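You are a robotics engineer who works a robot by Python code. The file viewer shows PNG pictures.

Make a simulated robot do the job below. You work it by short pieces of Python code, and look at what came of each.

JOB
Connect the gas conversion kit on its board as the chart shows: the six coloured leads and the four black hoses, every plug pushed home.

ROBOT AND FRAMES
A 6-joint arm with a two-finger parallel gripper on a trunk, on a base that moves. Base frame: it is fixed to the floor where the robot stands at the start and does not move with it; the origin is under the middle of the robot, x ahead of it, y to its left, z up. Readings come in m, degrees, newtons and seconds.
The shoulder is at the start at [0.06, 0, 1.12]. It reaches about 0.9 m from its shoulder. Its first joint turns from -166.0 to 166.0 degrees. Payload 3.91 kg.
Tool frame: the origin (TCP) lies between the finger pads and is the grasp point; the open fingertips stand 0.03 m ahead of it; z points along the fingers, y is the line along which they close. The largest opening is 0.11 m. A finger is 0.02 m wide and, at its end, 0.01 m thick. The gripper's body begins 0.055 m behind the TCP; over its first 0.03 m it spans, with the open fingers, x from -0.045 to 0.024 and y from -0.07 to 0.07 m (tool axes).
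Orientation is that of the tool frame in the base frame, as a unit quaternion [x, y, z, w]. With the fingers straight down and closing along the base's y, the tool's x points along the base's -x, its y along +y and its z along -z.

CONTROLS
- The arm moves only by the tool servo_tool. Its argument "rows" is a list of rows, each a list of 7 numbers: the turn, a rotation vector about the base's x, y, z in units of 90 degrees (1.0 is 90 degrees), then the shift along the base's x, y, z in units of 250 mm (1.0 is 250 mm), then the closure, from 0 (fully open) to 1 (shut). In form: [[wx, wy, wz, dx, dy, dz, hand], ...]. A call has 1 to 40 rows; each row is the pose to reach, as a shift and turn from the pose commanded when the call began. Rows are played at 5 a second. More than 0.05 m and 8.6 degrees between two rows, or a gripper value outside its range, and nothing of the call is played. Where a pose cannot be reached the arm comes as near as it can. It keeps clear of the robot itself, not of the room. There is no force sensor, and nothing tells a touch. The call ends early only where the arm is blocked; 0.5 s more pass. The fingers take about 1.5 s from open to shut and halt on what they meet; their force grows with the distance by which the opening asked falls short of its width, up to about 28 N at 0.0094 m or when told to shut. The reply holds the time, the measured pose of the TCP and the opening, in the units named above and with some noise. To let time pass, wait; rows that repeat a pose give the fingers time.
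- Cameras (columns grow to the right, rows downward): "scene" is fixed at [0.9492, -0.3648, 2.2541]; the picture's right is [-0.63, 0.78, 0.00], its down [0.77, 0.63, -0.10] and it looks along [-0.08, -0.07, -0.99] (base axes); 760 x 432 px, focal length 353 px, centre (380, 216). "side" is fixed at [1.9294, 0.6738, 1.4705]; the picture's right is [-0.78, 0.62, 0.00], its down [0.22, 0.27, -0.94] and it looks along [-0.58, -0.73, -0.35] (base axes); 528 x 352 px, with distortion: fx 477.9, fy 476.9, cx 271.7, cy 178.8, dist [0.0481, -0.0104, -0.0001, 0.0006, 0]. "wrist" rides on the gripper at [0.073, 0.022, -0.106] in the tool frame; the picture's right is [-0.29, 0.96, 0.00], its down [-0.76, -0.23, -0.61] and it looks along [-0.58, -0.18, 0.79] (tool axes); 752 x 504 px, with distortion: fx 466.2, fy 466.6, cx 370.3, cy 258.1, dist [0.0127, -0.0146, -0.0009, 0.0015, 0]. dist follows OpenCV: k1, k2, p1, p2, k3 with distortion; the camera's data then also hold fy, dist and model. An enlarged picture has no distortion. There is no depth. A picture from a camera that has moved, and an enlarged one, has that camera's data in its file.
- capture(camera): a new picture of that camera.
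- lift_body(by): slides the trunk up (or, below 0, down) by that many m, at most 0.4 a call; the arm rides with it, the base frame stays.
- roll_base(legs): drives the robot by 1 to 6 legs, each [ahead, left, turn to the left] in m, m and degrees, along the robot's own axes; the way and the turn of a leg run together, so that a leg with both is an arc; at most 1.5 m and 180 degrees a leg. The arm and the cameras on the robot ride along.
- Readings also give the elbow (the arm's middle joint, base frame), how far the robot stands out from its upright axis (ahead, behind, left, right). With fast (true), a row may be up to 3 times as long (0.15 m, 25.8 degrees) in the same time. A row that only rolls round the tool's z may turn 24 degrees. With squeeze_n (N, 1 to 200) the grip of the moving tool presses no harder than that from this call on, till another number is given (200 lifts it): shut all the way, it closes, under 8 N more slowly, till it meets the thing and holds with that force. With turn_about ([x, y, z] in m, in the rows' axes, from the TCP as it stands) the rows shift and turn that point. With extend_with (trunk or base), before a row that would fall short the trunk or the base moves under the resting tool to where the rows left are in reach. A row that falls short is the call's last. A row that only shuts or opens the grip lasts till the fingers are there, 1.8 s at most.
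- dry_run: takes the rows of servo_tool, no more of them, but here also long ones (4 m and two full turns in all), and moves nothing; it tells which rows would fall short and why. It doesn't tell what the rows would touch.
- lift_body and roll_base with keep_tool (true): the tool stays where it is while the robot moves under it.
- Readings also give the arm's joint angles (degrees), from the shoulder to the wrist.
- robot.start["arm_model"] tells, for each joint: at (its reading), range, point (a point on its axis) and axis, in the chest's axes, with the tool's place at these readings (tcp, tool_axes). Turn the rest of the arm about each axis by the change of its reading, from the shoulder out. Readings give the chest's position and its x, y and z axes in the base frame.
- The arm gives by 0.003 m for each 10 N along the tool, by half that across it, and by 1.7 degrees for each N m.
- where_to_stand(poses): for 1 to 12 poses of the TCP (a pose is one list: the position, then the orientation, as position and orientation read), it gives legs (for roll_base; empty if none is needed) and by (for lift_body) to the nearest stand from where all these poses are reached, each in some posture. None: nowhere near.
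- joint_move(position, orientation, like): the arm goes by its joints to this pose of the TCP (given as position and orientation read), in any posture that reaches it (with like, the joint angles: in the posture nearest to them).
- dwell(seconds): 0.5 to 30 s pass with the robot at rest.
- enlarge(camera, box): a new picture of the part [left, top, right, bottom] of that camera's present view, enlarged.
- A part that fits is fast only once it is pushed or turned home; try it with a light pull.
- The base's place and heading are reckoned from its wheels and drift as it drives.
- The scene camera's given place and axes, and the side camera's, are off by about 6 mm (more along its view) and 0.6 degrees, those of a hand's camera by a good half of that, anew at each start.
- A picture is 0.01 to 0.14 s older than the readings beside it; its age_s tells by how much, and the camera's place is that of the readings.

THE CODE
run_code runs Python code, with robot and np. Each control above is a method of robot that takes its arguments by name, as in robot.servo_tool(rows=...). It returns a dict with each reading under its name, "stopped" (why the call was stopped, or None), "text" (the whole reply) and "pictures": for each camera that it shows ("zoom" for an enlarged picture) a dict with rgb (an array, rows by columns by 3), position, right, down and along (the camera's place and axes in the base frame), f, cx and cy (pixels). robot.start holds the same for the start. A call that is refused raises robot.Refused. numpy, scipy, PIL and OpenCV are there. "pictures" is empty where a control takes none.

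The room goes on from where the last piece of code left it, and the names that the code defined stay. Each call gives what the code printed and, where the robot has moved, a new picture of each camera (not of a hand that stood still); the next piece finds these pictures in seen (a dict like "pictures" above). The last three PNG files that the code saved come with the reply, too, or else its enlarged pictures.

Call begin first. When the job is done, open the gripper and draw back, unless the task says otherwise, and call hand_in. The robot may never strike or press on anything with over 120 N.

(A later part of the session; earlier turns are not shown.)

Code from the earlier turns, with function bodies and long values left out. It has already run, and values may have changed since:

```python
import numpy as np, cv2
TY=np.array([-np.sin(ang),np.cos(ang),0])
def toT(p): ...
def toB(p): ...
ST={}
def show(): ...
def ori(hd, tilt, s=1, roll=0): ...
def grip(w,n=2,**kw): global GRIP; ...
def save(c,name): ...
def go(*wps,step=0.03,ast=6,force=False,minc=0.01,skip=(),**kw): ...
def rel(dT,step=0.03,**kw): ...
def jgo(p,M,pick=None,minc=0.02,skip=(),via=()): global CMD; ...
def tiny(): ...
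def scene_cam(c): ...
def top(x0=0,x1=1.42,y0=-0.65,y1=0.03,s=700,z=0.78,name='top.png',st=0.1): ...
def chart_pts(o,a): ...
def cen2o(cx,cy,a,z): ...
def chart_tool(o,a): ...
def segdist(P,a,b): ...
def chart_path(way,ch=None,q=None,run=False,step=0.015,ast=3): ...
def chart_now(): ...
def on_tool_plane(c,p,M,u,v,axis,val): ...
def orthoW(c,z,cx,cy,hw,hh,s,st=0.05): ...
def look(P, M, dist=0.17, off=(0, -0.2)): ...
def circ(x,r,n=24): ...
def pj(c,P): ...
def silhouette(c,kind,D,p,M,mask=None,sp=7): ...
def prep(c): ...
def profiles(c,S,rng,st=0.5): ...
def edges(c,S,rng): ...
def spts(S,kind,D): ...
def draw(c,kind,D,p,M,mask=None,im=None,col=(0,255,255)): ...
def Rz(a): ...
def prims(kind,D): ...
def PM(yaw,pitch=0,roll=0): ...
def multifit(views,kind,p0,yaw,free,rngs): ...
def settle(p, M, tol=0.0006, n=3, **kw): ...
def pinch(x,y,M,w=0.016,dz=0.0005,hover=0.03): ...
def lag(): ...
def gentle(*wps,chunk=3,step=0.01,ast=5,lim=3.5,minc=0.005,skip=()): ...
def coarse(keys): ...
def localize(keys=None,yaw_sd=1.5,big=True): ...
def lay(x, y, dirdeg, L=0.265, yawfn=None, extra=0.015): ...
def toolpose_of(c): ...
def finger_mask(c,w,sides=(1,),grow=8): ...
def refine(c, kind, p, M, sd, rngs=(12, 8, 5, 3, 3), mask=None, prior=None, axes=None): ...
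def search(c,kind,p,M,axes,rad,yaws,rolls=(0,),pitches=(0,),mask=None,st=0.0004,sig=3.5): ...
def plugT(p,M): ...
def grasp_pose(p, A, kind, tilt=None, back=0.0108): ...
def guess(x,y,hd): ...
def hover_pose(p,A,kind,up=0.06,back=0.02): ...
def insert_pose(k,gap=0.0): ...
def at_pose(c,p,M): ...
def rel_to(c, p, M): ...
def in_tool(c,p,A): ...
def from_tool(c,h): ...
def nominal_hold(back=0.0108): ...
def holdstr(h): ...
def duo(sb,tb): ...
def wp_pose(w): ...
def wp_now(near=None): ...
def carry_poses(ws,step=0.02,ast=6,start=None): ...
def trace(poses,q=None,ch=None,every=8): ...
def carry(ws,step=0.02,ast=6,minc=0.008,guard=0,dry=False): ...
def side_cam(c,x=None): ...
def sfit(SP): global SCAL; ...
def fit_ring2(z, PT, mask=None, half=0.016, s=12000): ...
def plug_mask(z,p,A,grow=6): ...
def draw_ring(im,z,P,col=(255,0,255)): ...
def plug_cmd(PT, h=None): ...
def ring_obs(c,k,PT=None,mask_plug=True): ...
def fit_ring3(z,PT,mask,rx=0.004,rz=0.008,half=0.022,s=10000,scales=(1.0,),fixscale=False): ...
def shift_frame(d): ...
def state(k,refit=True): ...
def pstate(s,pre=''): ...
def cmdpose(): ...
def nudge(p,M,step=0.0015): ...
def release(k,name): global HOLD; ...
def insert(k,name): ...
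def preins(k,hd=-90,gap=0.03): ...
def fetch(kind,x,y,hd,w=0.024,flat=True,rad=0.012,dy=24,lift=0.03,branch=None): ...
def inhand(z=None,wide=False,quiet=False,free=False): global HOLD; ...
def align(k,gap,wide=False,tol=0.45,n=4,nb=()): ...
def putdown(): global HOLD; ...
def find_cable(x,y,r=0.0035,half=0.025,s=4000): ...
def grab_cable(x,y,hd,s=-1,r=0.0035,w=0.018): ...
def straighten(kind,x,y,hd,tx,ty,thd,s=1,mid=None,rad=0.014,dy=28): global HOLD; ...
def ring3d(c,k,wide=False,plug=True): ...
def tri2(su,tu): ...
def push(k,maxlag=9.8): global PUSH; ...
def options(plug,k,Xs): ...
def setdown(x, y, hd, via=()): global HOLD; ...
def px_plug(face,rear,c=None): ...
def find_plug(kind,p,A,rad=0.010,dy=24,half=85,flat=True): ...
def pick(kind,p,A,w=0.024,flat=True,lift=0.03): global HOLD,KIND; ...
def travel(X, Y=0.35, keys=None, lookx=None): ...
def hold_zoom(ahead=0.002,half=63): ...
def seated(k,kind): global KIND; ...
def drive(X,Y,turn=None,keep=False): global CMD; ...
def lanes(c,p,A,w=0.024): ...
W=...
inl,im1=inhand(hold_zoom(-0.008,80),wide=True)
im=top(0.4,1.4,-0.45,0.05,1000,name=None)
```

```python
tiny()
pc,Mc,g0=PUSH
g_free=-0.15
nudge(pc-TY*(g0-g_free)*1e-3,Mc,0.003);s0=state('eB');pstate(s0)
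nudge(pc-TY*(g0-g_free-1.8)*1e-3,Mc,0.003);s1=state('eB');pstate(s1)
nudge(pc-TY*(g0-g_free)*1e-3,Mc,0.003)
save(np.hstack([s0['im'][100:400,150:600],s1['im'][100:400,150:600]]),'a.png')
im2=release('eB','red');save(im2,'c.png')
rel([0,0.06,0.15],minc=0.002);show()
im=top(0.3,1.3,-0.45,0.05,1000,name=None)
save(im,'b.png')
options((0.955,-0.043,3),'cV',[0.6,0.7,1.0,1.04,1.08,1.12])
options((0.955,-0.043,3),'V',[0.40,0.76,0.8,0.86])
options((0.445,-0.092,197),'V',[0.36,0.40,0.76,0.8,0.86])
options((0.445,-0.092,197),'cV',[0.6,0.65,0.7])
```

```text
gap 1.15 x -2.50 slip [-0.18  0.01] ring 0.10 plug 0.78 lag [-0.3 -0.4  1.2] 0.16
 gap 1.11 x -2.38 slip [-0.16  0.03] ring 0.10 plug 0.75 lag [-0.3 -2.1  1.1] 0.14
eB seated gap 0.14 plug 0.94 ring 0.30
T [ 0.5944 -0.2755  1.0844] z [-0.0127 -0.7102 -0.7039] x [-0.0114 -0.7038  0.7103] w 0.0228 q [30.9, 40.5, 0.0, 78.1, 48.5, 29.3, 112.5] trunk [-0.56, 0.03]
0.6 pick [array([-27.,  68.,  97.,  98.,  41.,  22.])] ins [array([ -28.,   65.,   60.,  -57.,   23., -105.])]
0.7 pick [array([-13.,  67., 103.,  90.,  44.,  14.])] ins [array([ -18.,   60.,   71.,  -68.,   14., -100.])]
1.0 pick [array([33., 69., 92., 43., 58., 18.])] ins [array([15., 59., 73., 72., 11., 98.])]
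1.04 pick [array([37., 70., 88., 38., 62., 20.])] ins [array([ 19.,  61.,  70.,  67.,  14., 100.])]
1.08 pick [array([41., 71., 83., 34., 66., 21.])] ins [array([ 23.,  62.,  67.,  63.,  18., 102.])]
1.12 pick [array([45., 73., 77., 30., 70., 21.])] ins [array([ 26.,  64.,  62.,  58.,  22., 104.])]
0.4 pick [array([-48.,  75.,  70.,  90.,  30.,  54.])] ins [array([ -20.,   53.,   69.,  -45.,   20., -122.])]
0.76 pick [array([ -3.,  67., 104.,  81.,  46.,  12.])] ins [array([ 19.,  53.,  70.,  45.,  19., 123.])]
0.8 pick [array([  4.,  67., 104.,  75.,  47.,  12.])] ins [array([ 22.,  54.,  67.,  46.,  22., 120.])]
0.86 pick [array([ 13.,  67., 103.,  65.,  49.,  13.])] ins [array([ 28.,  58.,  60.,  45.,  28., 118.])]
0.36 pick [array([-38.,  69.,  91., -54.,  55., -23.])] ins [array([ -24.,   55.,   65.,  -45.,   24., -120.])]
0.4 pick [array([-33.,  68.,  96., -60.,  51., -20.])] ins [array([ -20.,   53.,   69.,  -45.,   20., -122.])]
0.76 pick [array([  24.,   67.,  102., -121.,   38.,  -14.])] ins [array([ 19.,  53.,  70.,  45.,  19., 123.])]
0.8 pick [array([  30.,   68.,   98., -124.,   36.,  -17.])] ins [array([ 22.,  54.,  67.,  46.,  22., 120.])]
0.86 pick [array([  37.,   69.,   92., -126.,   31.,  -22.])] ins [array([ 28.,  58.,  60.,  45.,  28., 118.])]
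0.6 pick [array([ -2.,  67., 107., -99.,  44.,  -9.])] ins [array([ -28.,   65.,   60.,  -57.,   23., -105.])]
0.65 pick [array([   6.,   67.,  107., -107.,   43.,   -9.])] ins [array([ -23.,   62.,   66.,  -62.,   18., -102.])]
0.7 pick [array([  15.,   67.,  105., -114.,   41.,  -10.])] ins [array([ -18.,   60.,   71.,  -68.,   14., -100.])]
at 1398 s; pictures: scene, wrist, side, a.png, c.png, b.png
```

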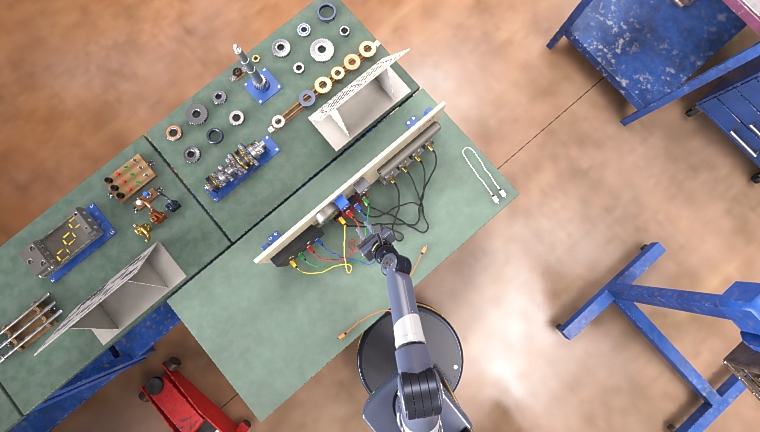

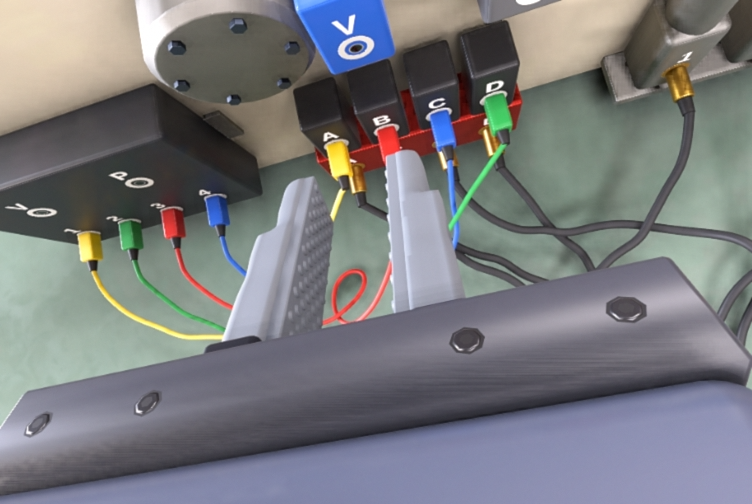

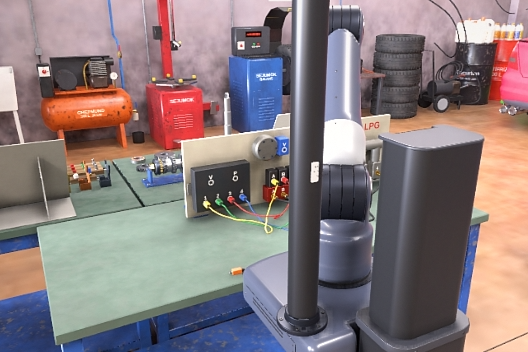

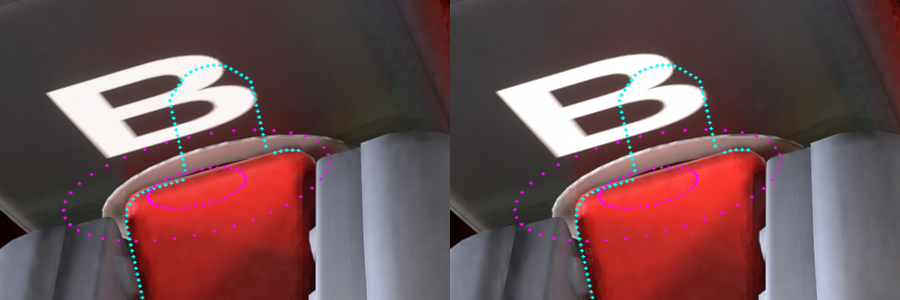

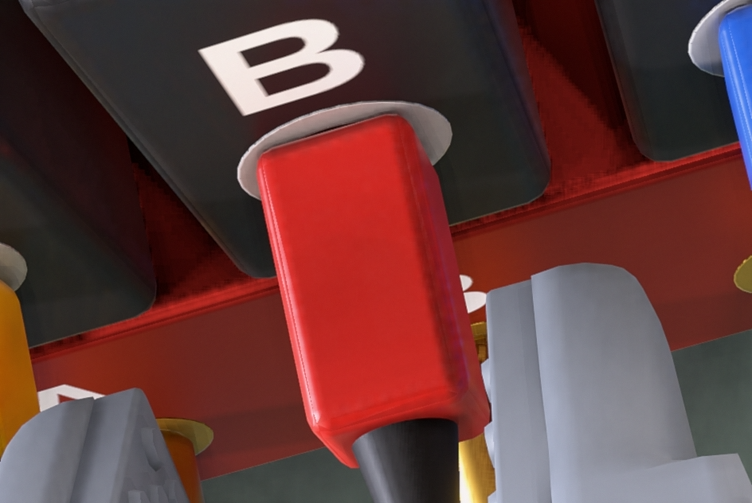

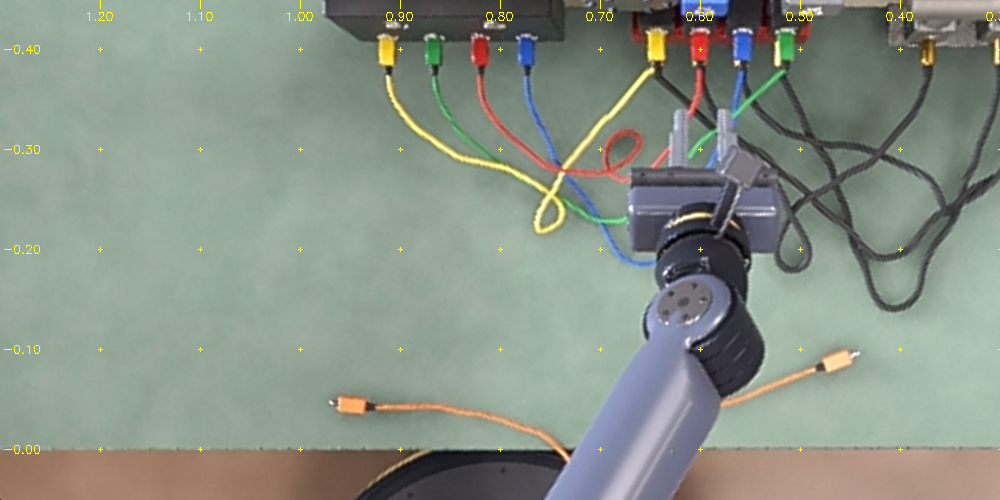

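```python
tiny()
travel(0.38,lookx=0.5)
inl=fetch('e',0.443,-0.092,198,rad=0.014)
print(inl);show()
W=[(0.47,-0.10,0.87,205,42),(0.53,-0.17,0.97,240,40),(0.585,-0.27,1.0,268,45),preins('V',270,0.04)]
carry(W,step=0.012,dry=True)
```

```text
robot at T [0.3773 0.3454] -90.6
Traceback (most recent call last):
  File "code126", line 2, in <module>
    travel(0.38,lookx=0.5)
    ~~~~~~^^^^^^^^^^^^^^^^
  File "code94", line 39, in travel
    localize([k for k in (keys or ALLK) if k not in DONE and abs(SOCK[k][0]-lx)<0.27]);print('robot',toT(ST['chest position']))
    ~~~~~~~~^^^^^^^^^^^^^^^^^^^^^^^^^^^^^^^^^^^^^^^^^^^^^^^^^^^^^^^^^^^^^^^^^^^^^^^^^^
  File "code52", line 16, in localize
    if big: coarse(keys)
            ~~~~~~^^^^^^
  File "code52", line 10, in coarse
    iy,ix=np.unravel_index(acc.argmax(),acc.shape);dx=-((ix+n)/s-0.062);dz=-((iy+n)/s-0.062)
                           ^^^^^^^^^^
AttributeError: 'int' object has no attribute 'argmax'
at 1411 s; pictures: scene, wrist, side, t.png
```

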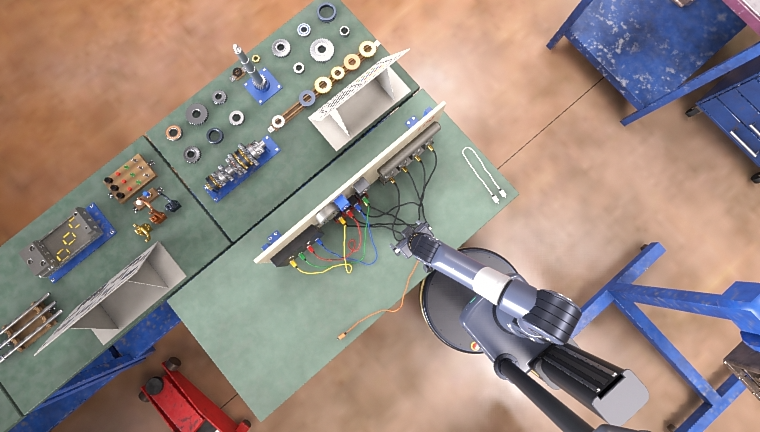

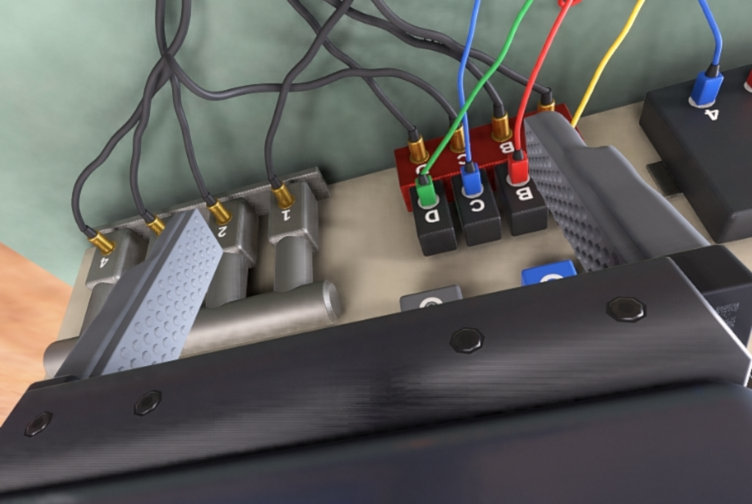

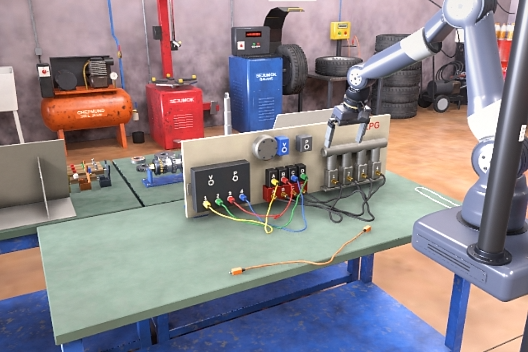

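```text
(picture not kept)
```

```python
tiny()
go((toB([0.54,-0.19,1.17]),ori(-90,25,-1)))
localize(['V','P','cP']);print('robot',toT(ST['chest position']))
inl=fetch('e',0.443,-0.092,198,rad=0.014)
print(inl);show()
W=[(0.47,-0.10,0.87,205,42),(0.53,-0.17,0.97,240,40),(0.585,-0.27,1.0,268,45),preins('V',270,0.04)]
carry(W,step=0.012,dry=True)
```

```text
coarse ['V', 'P', 'cP'] [ 0.1728 -0.9223  0.    ] 60.0
reloc mm [-0.7859  1.6329] deg 0.20 rms 0.15 n 3
robot [0.3771 0.3456 1.1202]
plug (0.4456 -0.0877 z+0.5) hd -159.5 pitch 0.0 roll -0.0 score 5.5 inl 1.00 | free pitch 0.2 roll -0.4 inl 1.00
off by 0.003628148081547225 0.33986814211050387
hold fwd +0.3 left -0.5 up +0.6 | yaw +0.8 pitch +0.0 roll +0.0 inl 0.66 n 97 w 0.0130 | moved 0.02 | free fit: up -1.1 pitch +1.4 inl 0.68
0.6597938144329897
T [ 0.4772 -0.0738  0.838 ] z [-0.6659 -0.2488 -0.7033] x [-0.6582 -0.248   0.7109] w 0.013 q [-38.6, 63.2, 0.0, 98.4, -58.4, 52.9, -22.3] trunk [-0.56, 0.03]
0 [-39.  61.  99. -58.  53. -24.] 0.0 (0.0435, 'table', 'finger')
8 [-39.  48. 102. -59.  50. -41.] 0.0 (0.1211, 'table', 'finger')
16 [-37.  37. 102. -63.  41. -64.] 0.0 (0.1882, 'table', 'finger')
24 [-32.  39.  95. -73.  27. -79.] 0.0 (0.1488, 'top', 'finger')
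32 [ -27.   47.   81.  -62.   21. -101.] 0.0 (0.0665, 'top', 'finger')
34 [ -26.   49.   76.  -57.   21. -107.] 0.0 (0.0453, 'top', 'finger')
at 1423 s; pictures: scene, wrist, side, t.png, a.png
```

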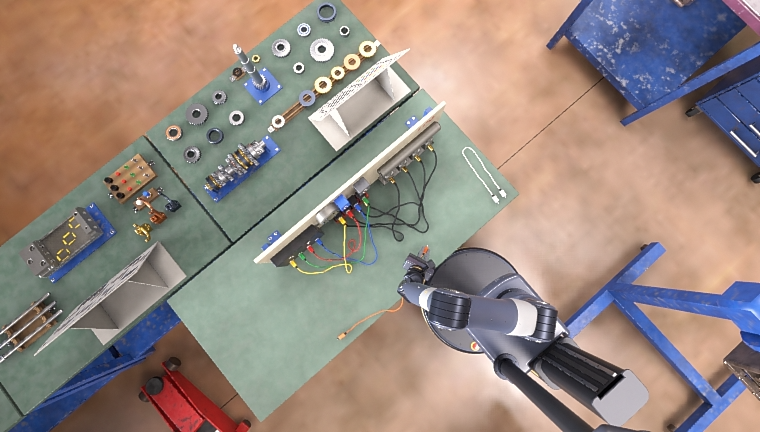

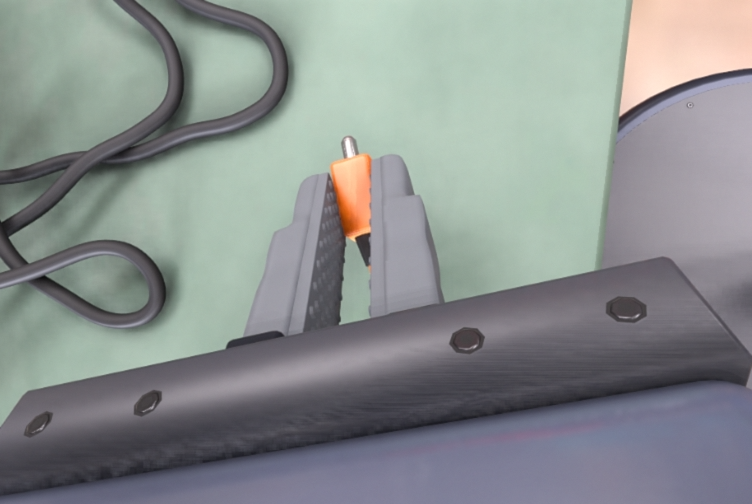

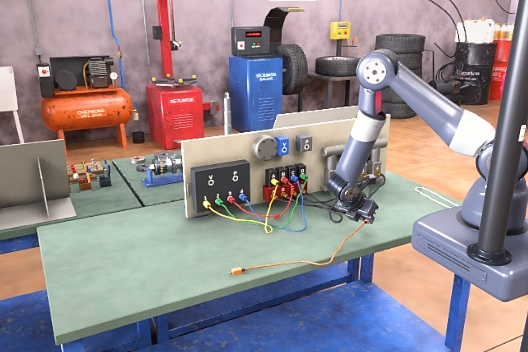

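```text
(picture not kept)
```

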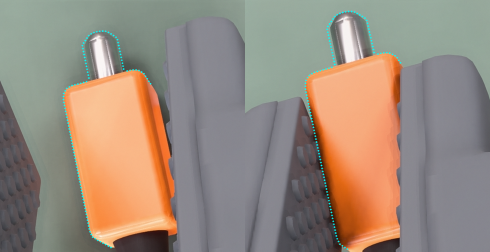

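```python
tiny()
W=[(0.44,-0.12,0.87,205,42),(0.48,-0.20,0.97,240,40),(0.575,-0.29,1.0,268,45),preins('V',270,0.04)]
carry(W,step=0.012,guard=5)
inl,im1=inhand(hold_zoom(-0.008,80),wide=True)
im=top(0.3,1.3,-0.45,0.05,1000,name=None)
save(im,'b.png');show()
```

```text
hold fwd +0.3 left -0.5 up +0.6 | yaw +0.4 pitch +0.0 roll +0.0 inl 0.70 n 97 w 0.0130 | moved 0.06 | free fit: up +0.1 pitch +1.2 inl 0.69
T [ 0.5891 -0.3234  1.0134] z [-0.0019 -0.7035 -0.7107] x [ 0.0055 -0.7107  0.7034] w 0.013 q [-25.8, 49.5, 0.0, 76.3, -55.4, 21.0, -108.6] trunk [-0.56, 0.03]
at 1434 s; pictures: scene, wrist, side, t.png, b.png
```

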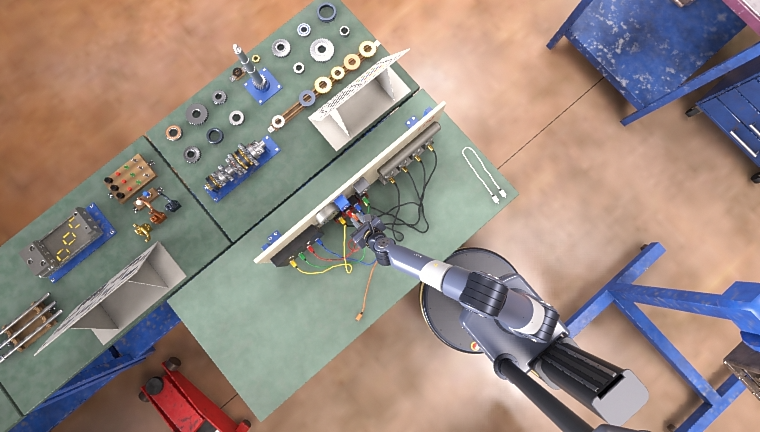

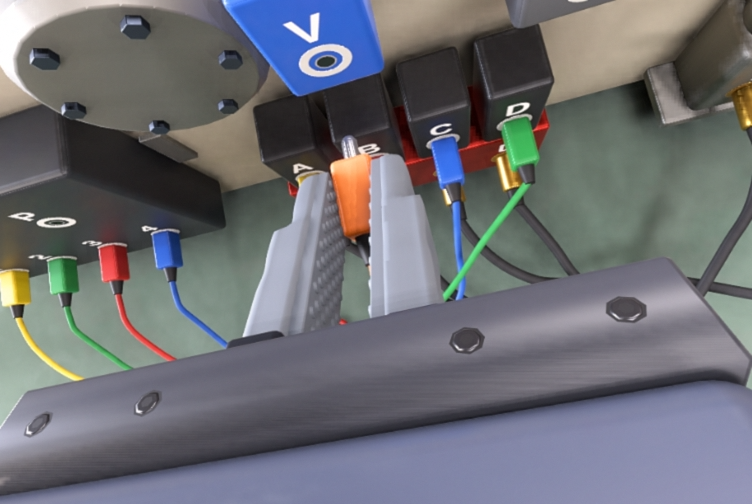

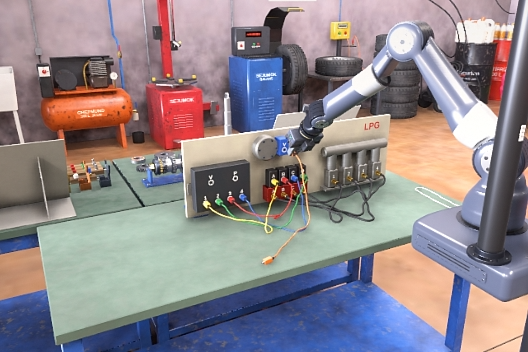

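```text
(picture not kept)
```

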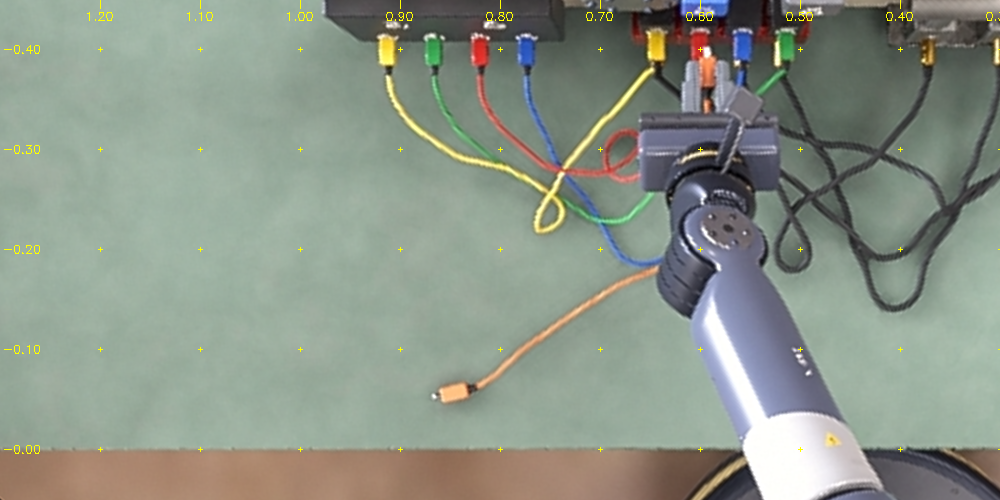

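```python
tiny()
carry([preins('V',270,0.032)],step=0.012)
insert('V','orange')
rel([0,0.06,0.12],minc=0.002);show()
im=top(0.3,1.3,-0.45,0.05,1000,name=None)
save(im,'b.png')
```

```text
0 tip-hole x -2.2 z -0.4 y 22.0 axis +0.3 -0.5 ring dz -1.1 inl 1.00
  1 tip-hole x +0.4 z +1.7 y 10.9 axis +0.3 -0.4 ring dz -0.9 inl 1.00
hold fwd +0.3 left -0.5 up +0.6 | yaw +0.5 pitch +0.0 roll +0.0 inl 0.71 n 97 w 0.0130 | moved 0.03 | free fit: up +0.4 pitch +1.1 inl 0.74
  0 tip-hole x +0.4 z +1.6 y 10.8 axis +0.4 -0.4 ring dz -0.9 inl 1.00
  2 tip-hole x +0.2 z -0.3 y 2.3 axis +0.5 -0.5 ring dz +0.3 inl 0.86
  push 11.4 6.5>6.96 4.0>5.56 1.5>4.87 0.0>4.51 -1.5>3.81 -3.0>0.90 -4.5>0.05 -5.5>0.06 slip [-0. -0.]
  light pull: gap 0.05
V seated gap -0.04 plug 0.98 ring 0.31
T [ 0.5905 -0.2756  1.1648] z [-0.0018 -0.7053 -0.7089] x [-0.0023 -0.7089  0.7053] w 0.0231 q [-28.3, 30.6, 0.0, 78.4, -34.6, 34.4, -130.4] trunk [-0.56, 0.03]
at 1448 s; pictures: scene, wrist, side, t.png, a.png, b.png
```

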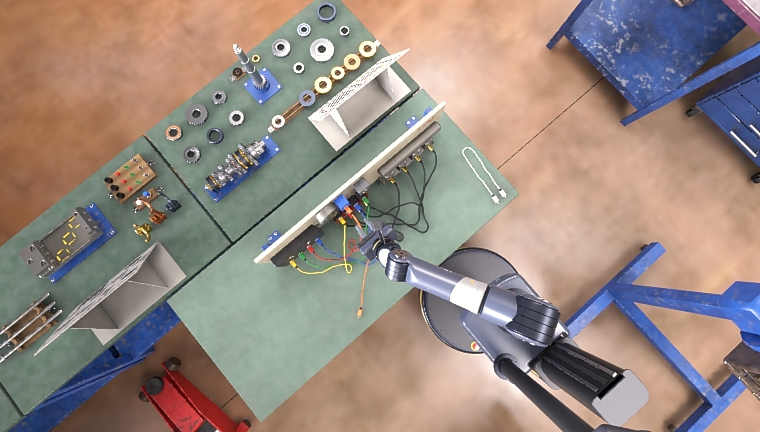

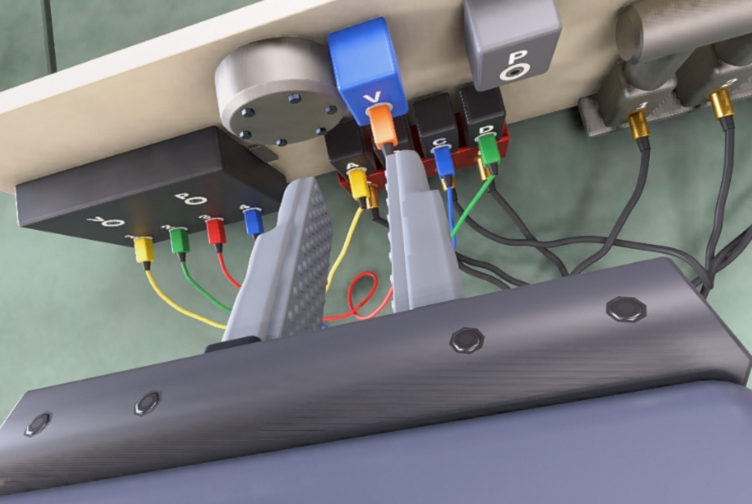

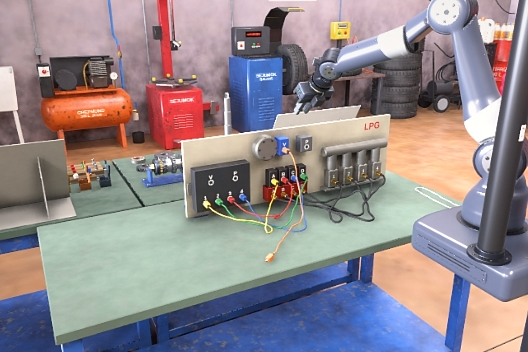

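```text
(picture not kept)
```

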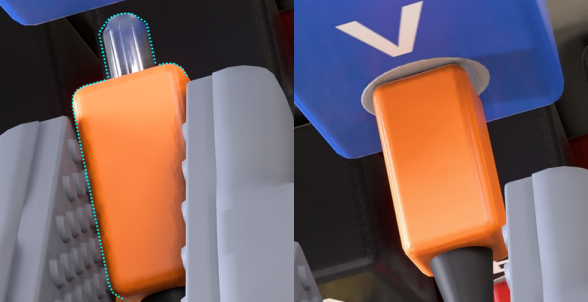

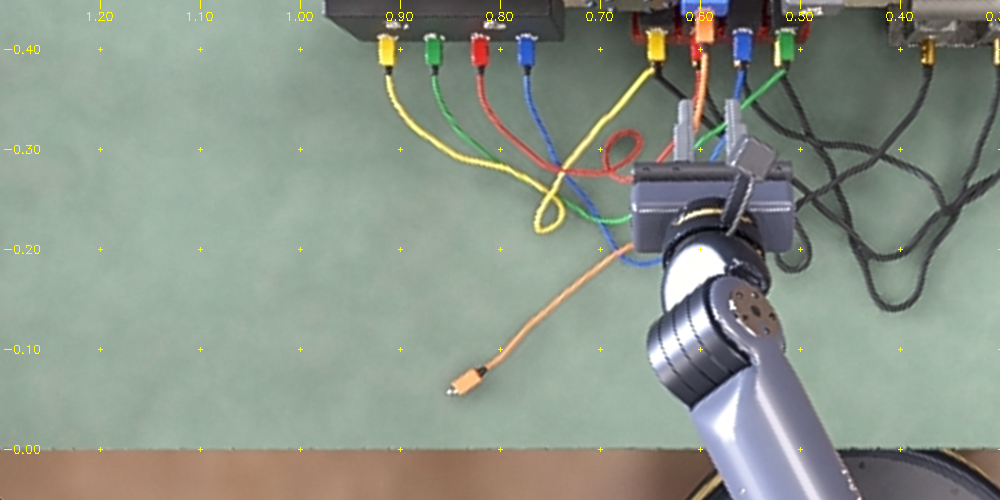

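```python
tiny()
options((0.84,-0.06,34),'cV',[1.04,1.08])
travel(1.06)
inl=fetch('e',0.838,-0.058,34,rad=0.014)
print(inl);show()
W=[(0.84,-0.07,0.87,25,42),(0.86,-0.15,0.97,-30,38),(0.87,-0.25,0.97,-80,43),(0.869,-0.31,0.93,-90,45),preins('cV',-90,0.04)]
carry(W,step=0.012,dry=True)
```

```text
1.04 pick [array([38., 80., 56., 13., 88., 13.])] ins [array([ 19.,  61.,  70.,  67.,  14., 100.])]
1.08 pick [array([41., 83., 48., 11., 93., 12.])] ins [array([ 23.,  62.,  67.,  63.,  18., 102.])]
robot at T [0.7203 0.37  ] -91.6
robot at T [1.0653 0.3475] -91.6
coarse ['cP', 'cV'] [-1.0835 -4.2652  0.    ] 60.0
reloc mm [-0.6458  2.1264] deg -0.27 rms 0.03 n 2
robot [1.0599 0.3498 1.1208]
plug (0.8368 -0.0555 z+0.6) hd 35.0 pitch 0.0 roll -0.0 score 5.5 inl 1.00 | free pitch 0.1 roll -0.6 inl 1.00
hold fwd +0.5 left -0.4 up +0.6 | yaw +1.2 pitch +0.0 roll +0.0 inl 0.69 n 97 w 0.0132 | moved 0.01 | free fit: up +0.1 pitch +3.6 inl 0.77
0.6907216494845361
T [ 0.813  -0.0776  0.8395] z [ 0.5804  0.4011 -0.7087] x [0.5806 0.4065 0.7055] w 0.0132 q [37.4, 77.1, 0.0, 54.7, 11.4, 91.9, 11.8] trunk [-0.56, 0.03]
0 [38. 75. 56. 12. 91. 13.] 0.0 (0.0429, 'table', 'finger')
8 [41. 62. 67. 26. 84. 32.] 0.0 (0.1244, 'table', 'finger')
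16 [40. 47. 82. 44. 64. 59.] 0.0 (0.1886, 'table', 'finger')
24 [29. 42. 94. 74. 27. 76.] 0.0 (0.149, 'control', 'finger')
32 [22. 53. 85. 92. 16. 71.] 0.0 (0.0791, 'control', 'finger')
35 [20. 57. 78. 83. 16. 82.] 0.0 (0.0453, 'control', 'finger')
at 1473 s; pictures: scene, wrist, side, t.png, a.png
```

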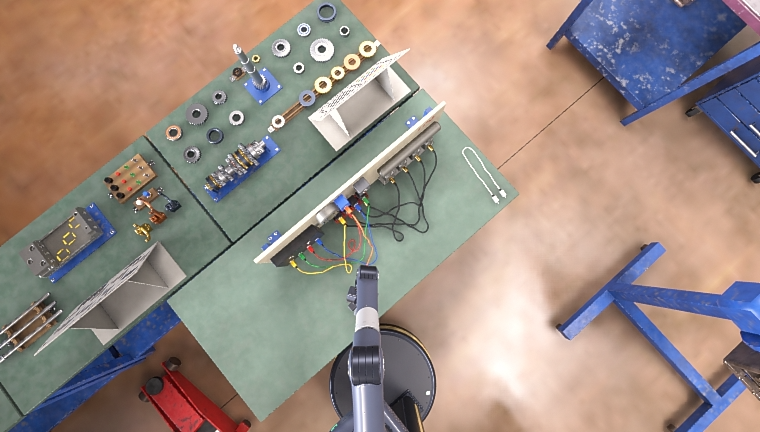

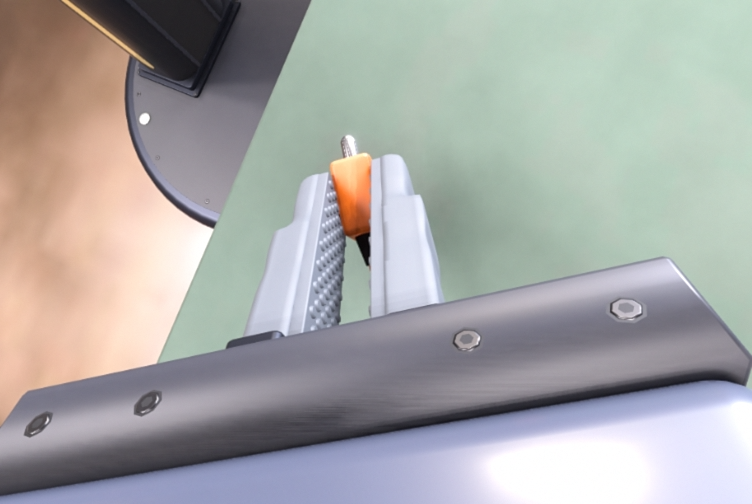

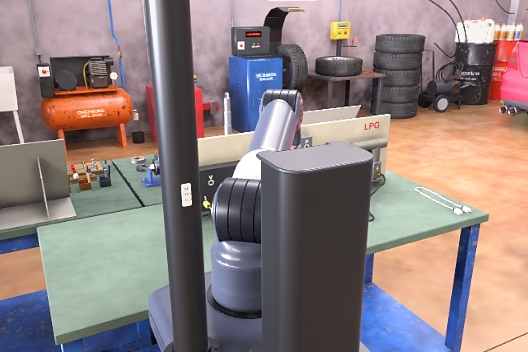

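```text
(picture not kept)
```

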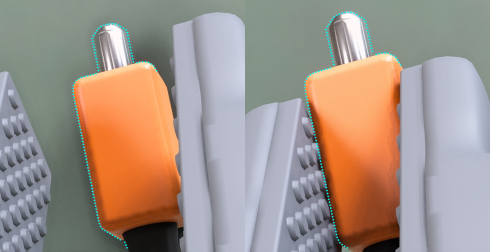

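```python
tiny()
carry(W,step=0.012,guard=5)
inl,im1=inhand(hold_zoom(-0.008,80),wide=True)
carry([preins('cV',-90,0.032)],step=0.012)
insert('cV','orange')
rel([0,0.06,0.14],minc=0.002);show()
im=top(0.0,1.0,-0.45,0.05,1000,name=None)
save(im,'b.png')
options((0.088,-0.037,85),'P',[0.0,0.1,0.2,0.25,0.3])
```

```text
hold fwd +0.5 left -0.3 up +0.6 | yaw +1.4 pitch +0.0 roll +0.0 inl 0.73 n 98 w 0.0132 | moved 0.09 | free fit: up +0.1 pitch +3.8 inl 0.77
  0 tip-hole x -2.2 z +0.6 y 22.6 axis +1.2 -0.2 ring dz +0.0 inl 1.00
  1 tip-hole x +0.5 z +0.8 y 10.4 axis -0.0 +0.1 ring dz +0.7 inl 1.00
hold fwd +0.5 left -0.3 up +0.6 | yaw +1.3 pitch +0.0 roll +0.0 inl 0.78 n 96 w 0.0132 | moved 0.03 | free fit: up +0.2 pitch +2.6 inl 0.78
  0 tip-hole x +0.4 z +0.9 y 10.5 axis -0.1 +0.1 ring dz +0.6 inl 1.00
  3 tip-hole x -0.2 z -0.0 y 2.7 axis -0.1 +0.2 ring dz +0.5 inl 0.86
  push 11.8 6.5>8.17 4.0>6.86 2.5>5.86 1.0>5.25 -0.5>5.13 -2.0>4.40 -3.5>2.17 -5.0>0.07 -6.0>0.02 slip [-0.  -0.1]
  light pull: gap 0.12
cV seated gap 0.06 plug 0.99 ring 0.32
T [ 0.8682 -0.275   1.1084] z [-0.0143 -0.7081 -0.7059] x [-0.0157 -0.7058  0.7083] w 0.023 q [22.2, 33.8, 0.0, 84.6, 41.4, 24.3, 125.0] trunk [-0.56, 0.03]
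0.0 pick [array([-8., 74., 71., 10., 79.,  8.])] ins []
0.1 pick [array([ 3., 74., 72.,  2., 79.,  1.])] ins [array([ -38.,   70.,   36.,  -40.,   43., -120.])]
0.2 pick [array([14., 75., 69., -6., 81., -5.])] ins [array([ -30.,   60.,   56.,  -44.,   31., -118.])]
0.25 pick [array([ 19.,  76.,  65., -10.,  83.,  -9.])] ins [array([ -26.,   57.,   63.,  -45.,   26., -119.])]
0.3 pick [array([ 24.,  78.,  60., -13.,  85., -13.])] ins [array([ -21.,   54.,   68.,  -46.,   21., -121.])]
at 1499 s; pictures: scene, wrist, side, t.png, a.png, b.png
```

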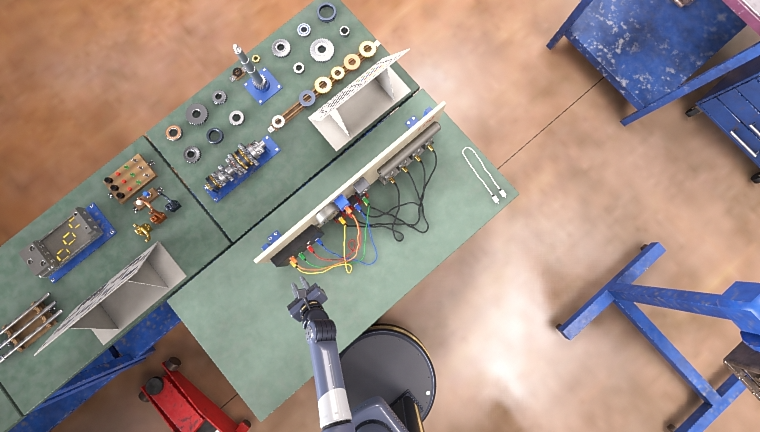

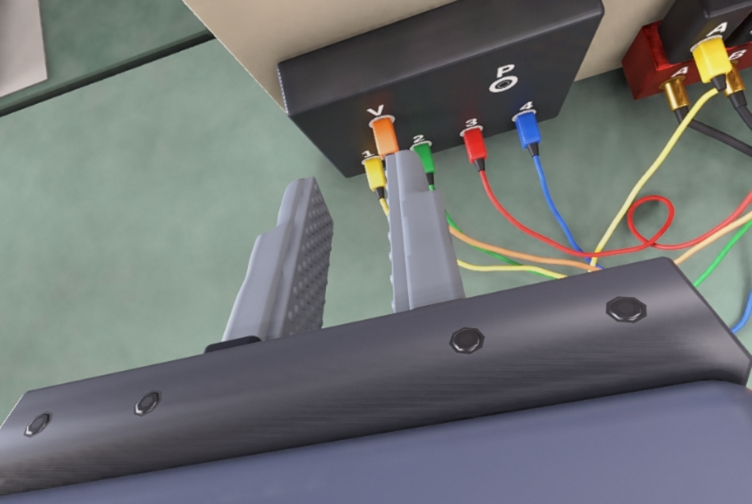

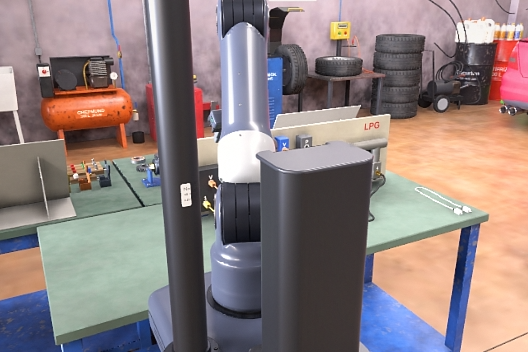

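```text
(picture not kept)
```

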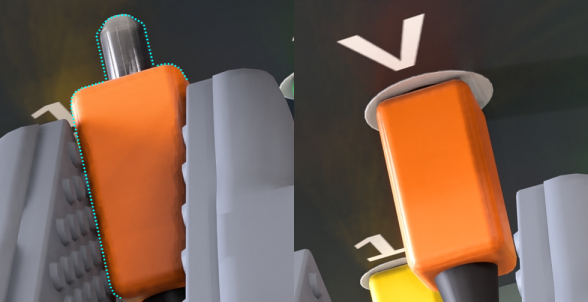

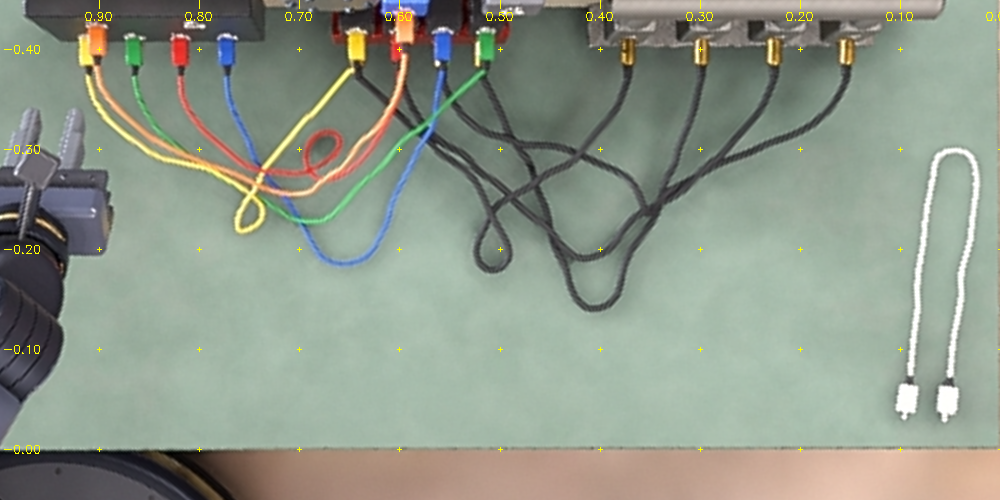

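```python
tiny()
def travel2(X,look,keys,Y=0.35):
    x0=toT(ST['chest position'])[0];grip(0.11)
    jgo(toB([x0,-0.1,1.1]),ori(-90,20,-1),pick=lambda q:q[4]>0,minc=0.012)
    if abs(X-x0)>0.5: drive((X+x0)/2,0.37)
    drive(X,Y)
    jgo(toB(look),ori(-90,25,-1),pick=lambda q:q[4]>0)
    localize(keys,yaw_sd=1.0);print('robot',toT(ST['chest position']))
travel2(0.26,[0.58,-0.17,1.17],['P','cP'])
im=top(-0.05,0.95,-0.45,0.05,1000,name=None)
save(im,'b.png')
```

```text
robot at T [0.6463 0.375 ] -92.1
robot at T [0.2571 0.3513] -92.5
coarse ['P', 'cP'] [-3.8296  6.4974  0.    ] 30.147202
reloc mm [-1.031 -0.133] deg 0.28 rms 0.12 n 2
robot [0.2696 0.3479 1.12  ]
at 1516 s; pictures: scene, wrist, side, t.png, b.png
```

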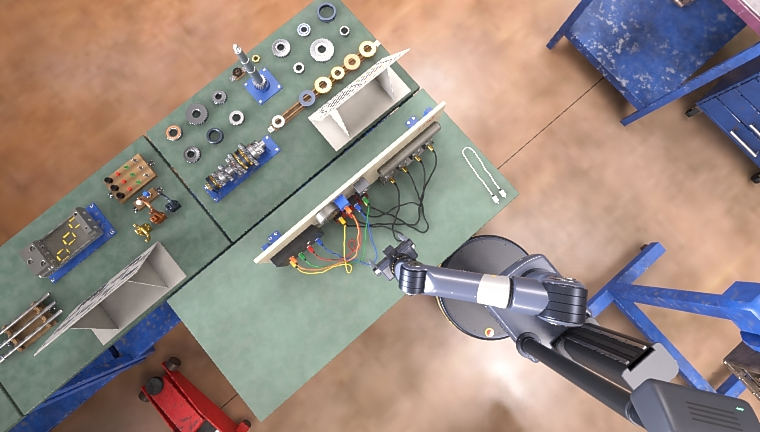

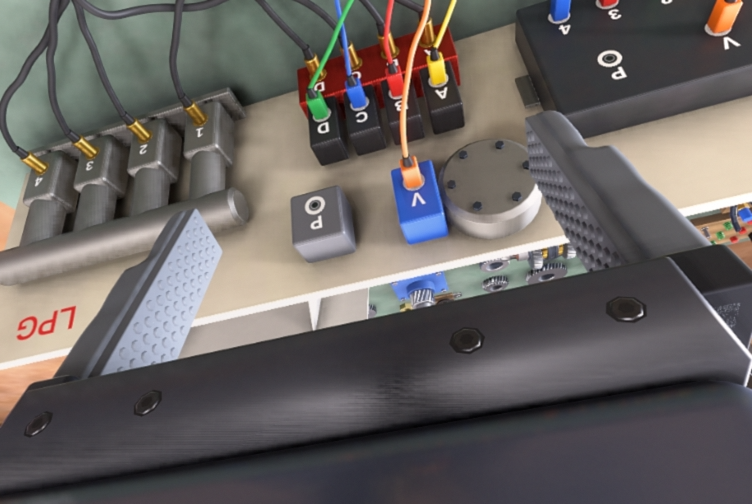

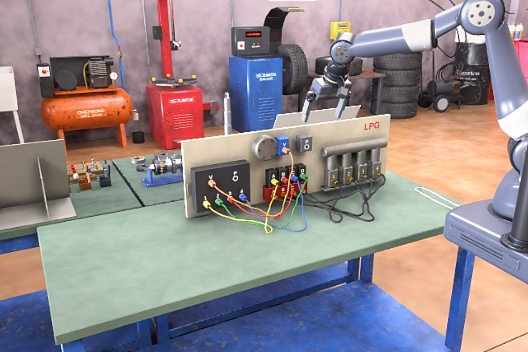

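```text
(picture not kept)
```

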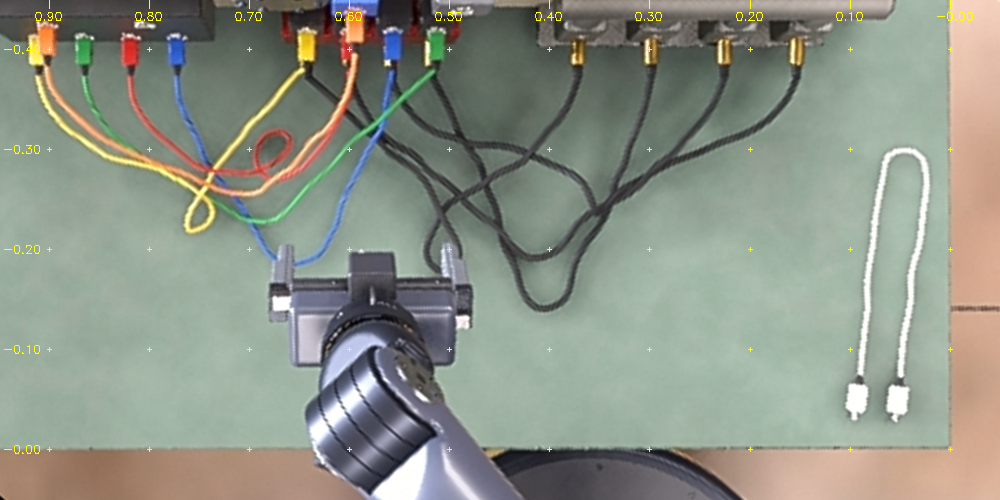

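```python
tiny()
inl=fetch('e',0.094,-0.036,84,rad=0.014)
print(inl);show()
W=[(0.11,-0.07,0.85,100,42),(0.18,-0.12,0.93,160,35),(0.32,-0.17,1.0,225,38),(0.47,-0.27,1.0,265,45),preins('P',270,0.04)]
carry(W,step=0.012,dry=True)
```

```text
plug (0.0979 -0.0303 z-0.7) hd 81.8 pitch 0.0 roll -0.0 score 5.6 inl 0.95 | free pitch -0.4 roll -0.7 inl 0.95
hold fwd +0.8 left -0.5 up +0.6 | yaw +0.7 pitch -0.0 roll +0.0 inl 0.46 n 99 w 0.0131 | moved 0.03 | free fit: up -0.8 pitch +5.1 inl 0.66
0.46464646464646464
T [ 0.0934 -0.0625  0.8378] z [ 0.1029  0.6993 -0.7074] x [0.1054 0.6995 0.7068] w 0.0131 q [18.6, 72.2, 0.0, 67.9, -9.1, 84.2, -8.2] trunk [-0.56, 0.03]
0 [ 17.  71.  68. -10.  84. -10.] 0.0 (0.0397, 'table', 'finger')
8 [  2.  60.  76. -23.  78. -25.] 0.0 (0.0975, 'table', 'finger')
16 [-11.  46.  90. -36.  64. -45.] 0.0 (0.1546, 'table', 'finger')
24 [-23.  37.  99. -48.  54. -59.] 0.0 (0.1941, 'table', 'finger')
32 [-30.  33. 102. -58.  42. -72.] 0.0 (0.2014, 'manif', 'finger')
40 [-32.  37.  97. -67.  33. -78.] 0.0 (0.1574, 'manif', 'finger')
48 [-31.  44.  86. -68.  24. -91.] 0.0 (0.0979, 'top', 'finger')
53 [ -29.   51.   74.  -56.   22. -107.] 0.0 (0.0453, 'top', 'finger')
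at 1528 s; pictures: scene, wrist, side, t.png, a.png
```

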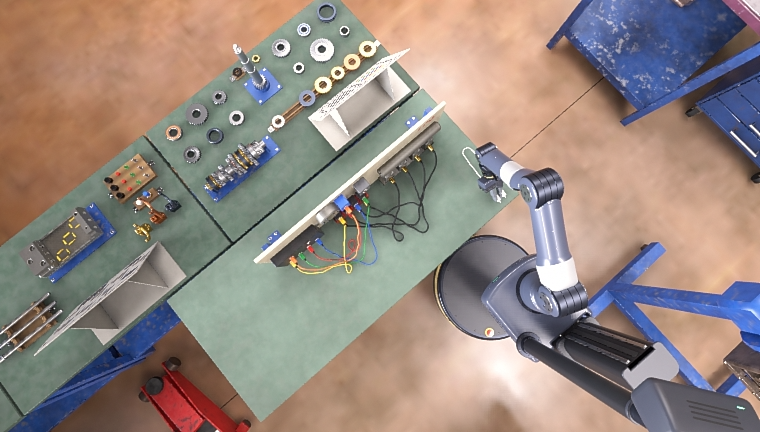

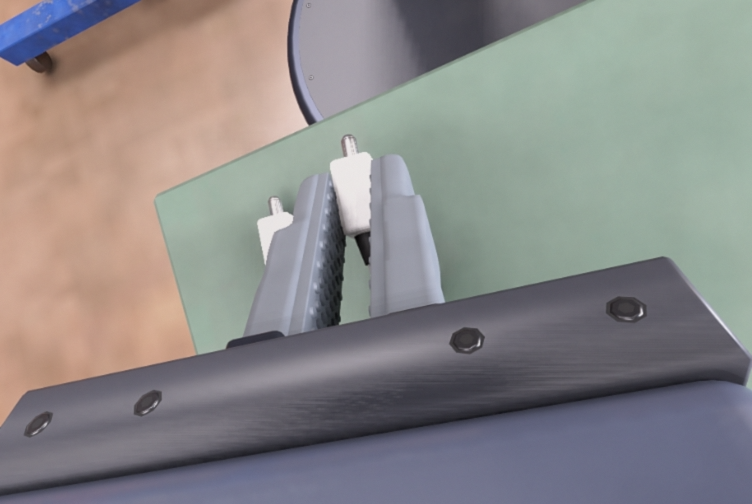

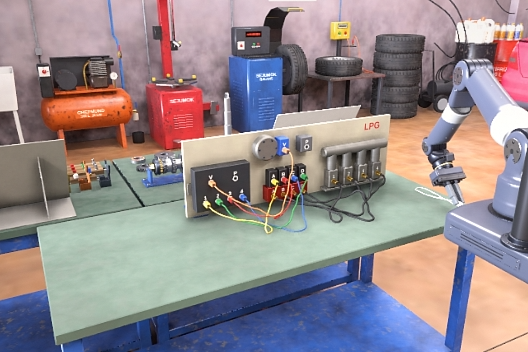

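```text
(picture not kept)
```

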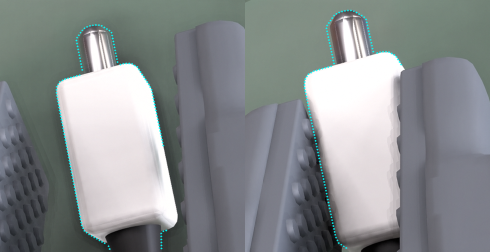

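```python
tiny()
W=[(0.13,-0.05,0.86,95,42),(0.20,-0.10,0.95,150,35),(0.33,-0.17,1.0,225,38),(0.47,-0.27,1.0,265,45),preins('P',270,0.04)]
carry(W[:2],step=0.012,guard=5)
im0=top(-0.05,0.95,-0.45,0.05,700,name=None)
carry(W[2:],step=0.012,guard=5)
inl,im1=inhand(hold_zoom(-0.008,80),wide=True)
im=top(-0.05,0.95,-0.45,0.05,700,name=None)
save(np.vstack([im0,im]),'b.png');save(im1,'a.png');show()
```

```text
hold fwd +0.8 left -0.5 up +0.6 | yaw +0.8 pitch +0.0 roll +0.0 inl 0.58 n 98 w 0.0131 | moved 0.05 | free fit: up +1.2 pitch +4.1 inl 0.76
T [ 0.4982 -0.3234  1.0091] z [-0.0009 -0.7065 -0.7077] x [ 0.0034 -0.7077  0.7065] w 0.0131 q [-29.2, 50.8, 0.0, 74.3, -55.7, 22.5, -107.0] trunk [-0.56, 0.03]
at 1544 s; pictures: scene, wrist, side, t.png, b.png, a.png
```

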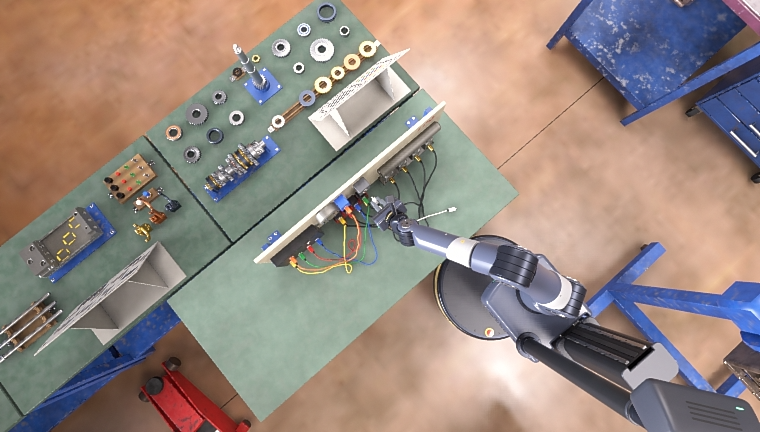

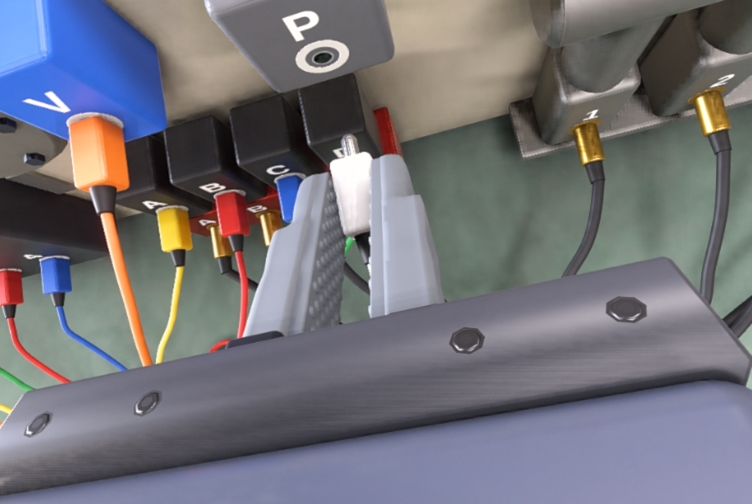

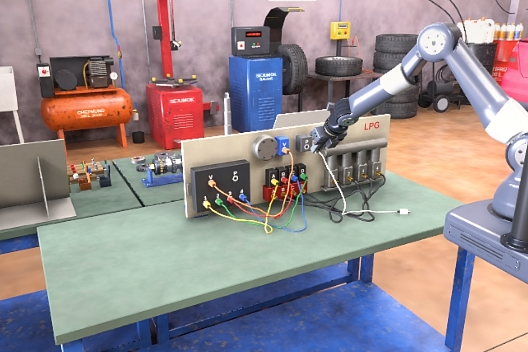

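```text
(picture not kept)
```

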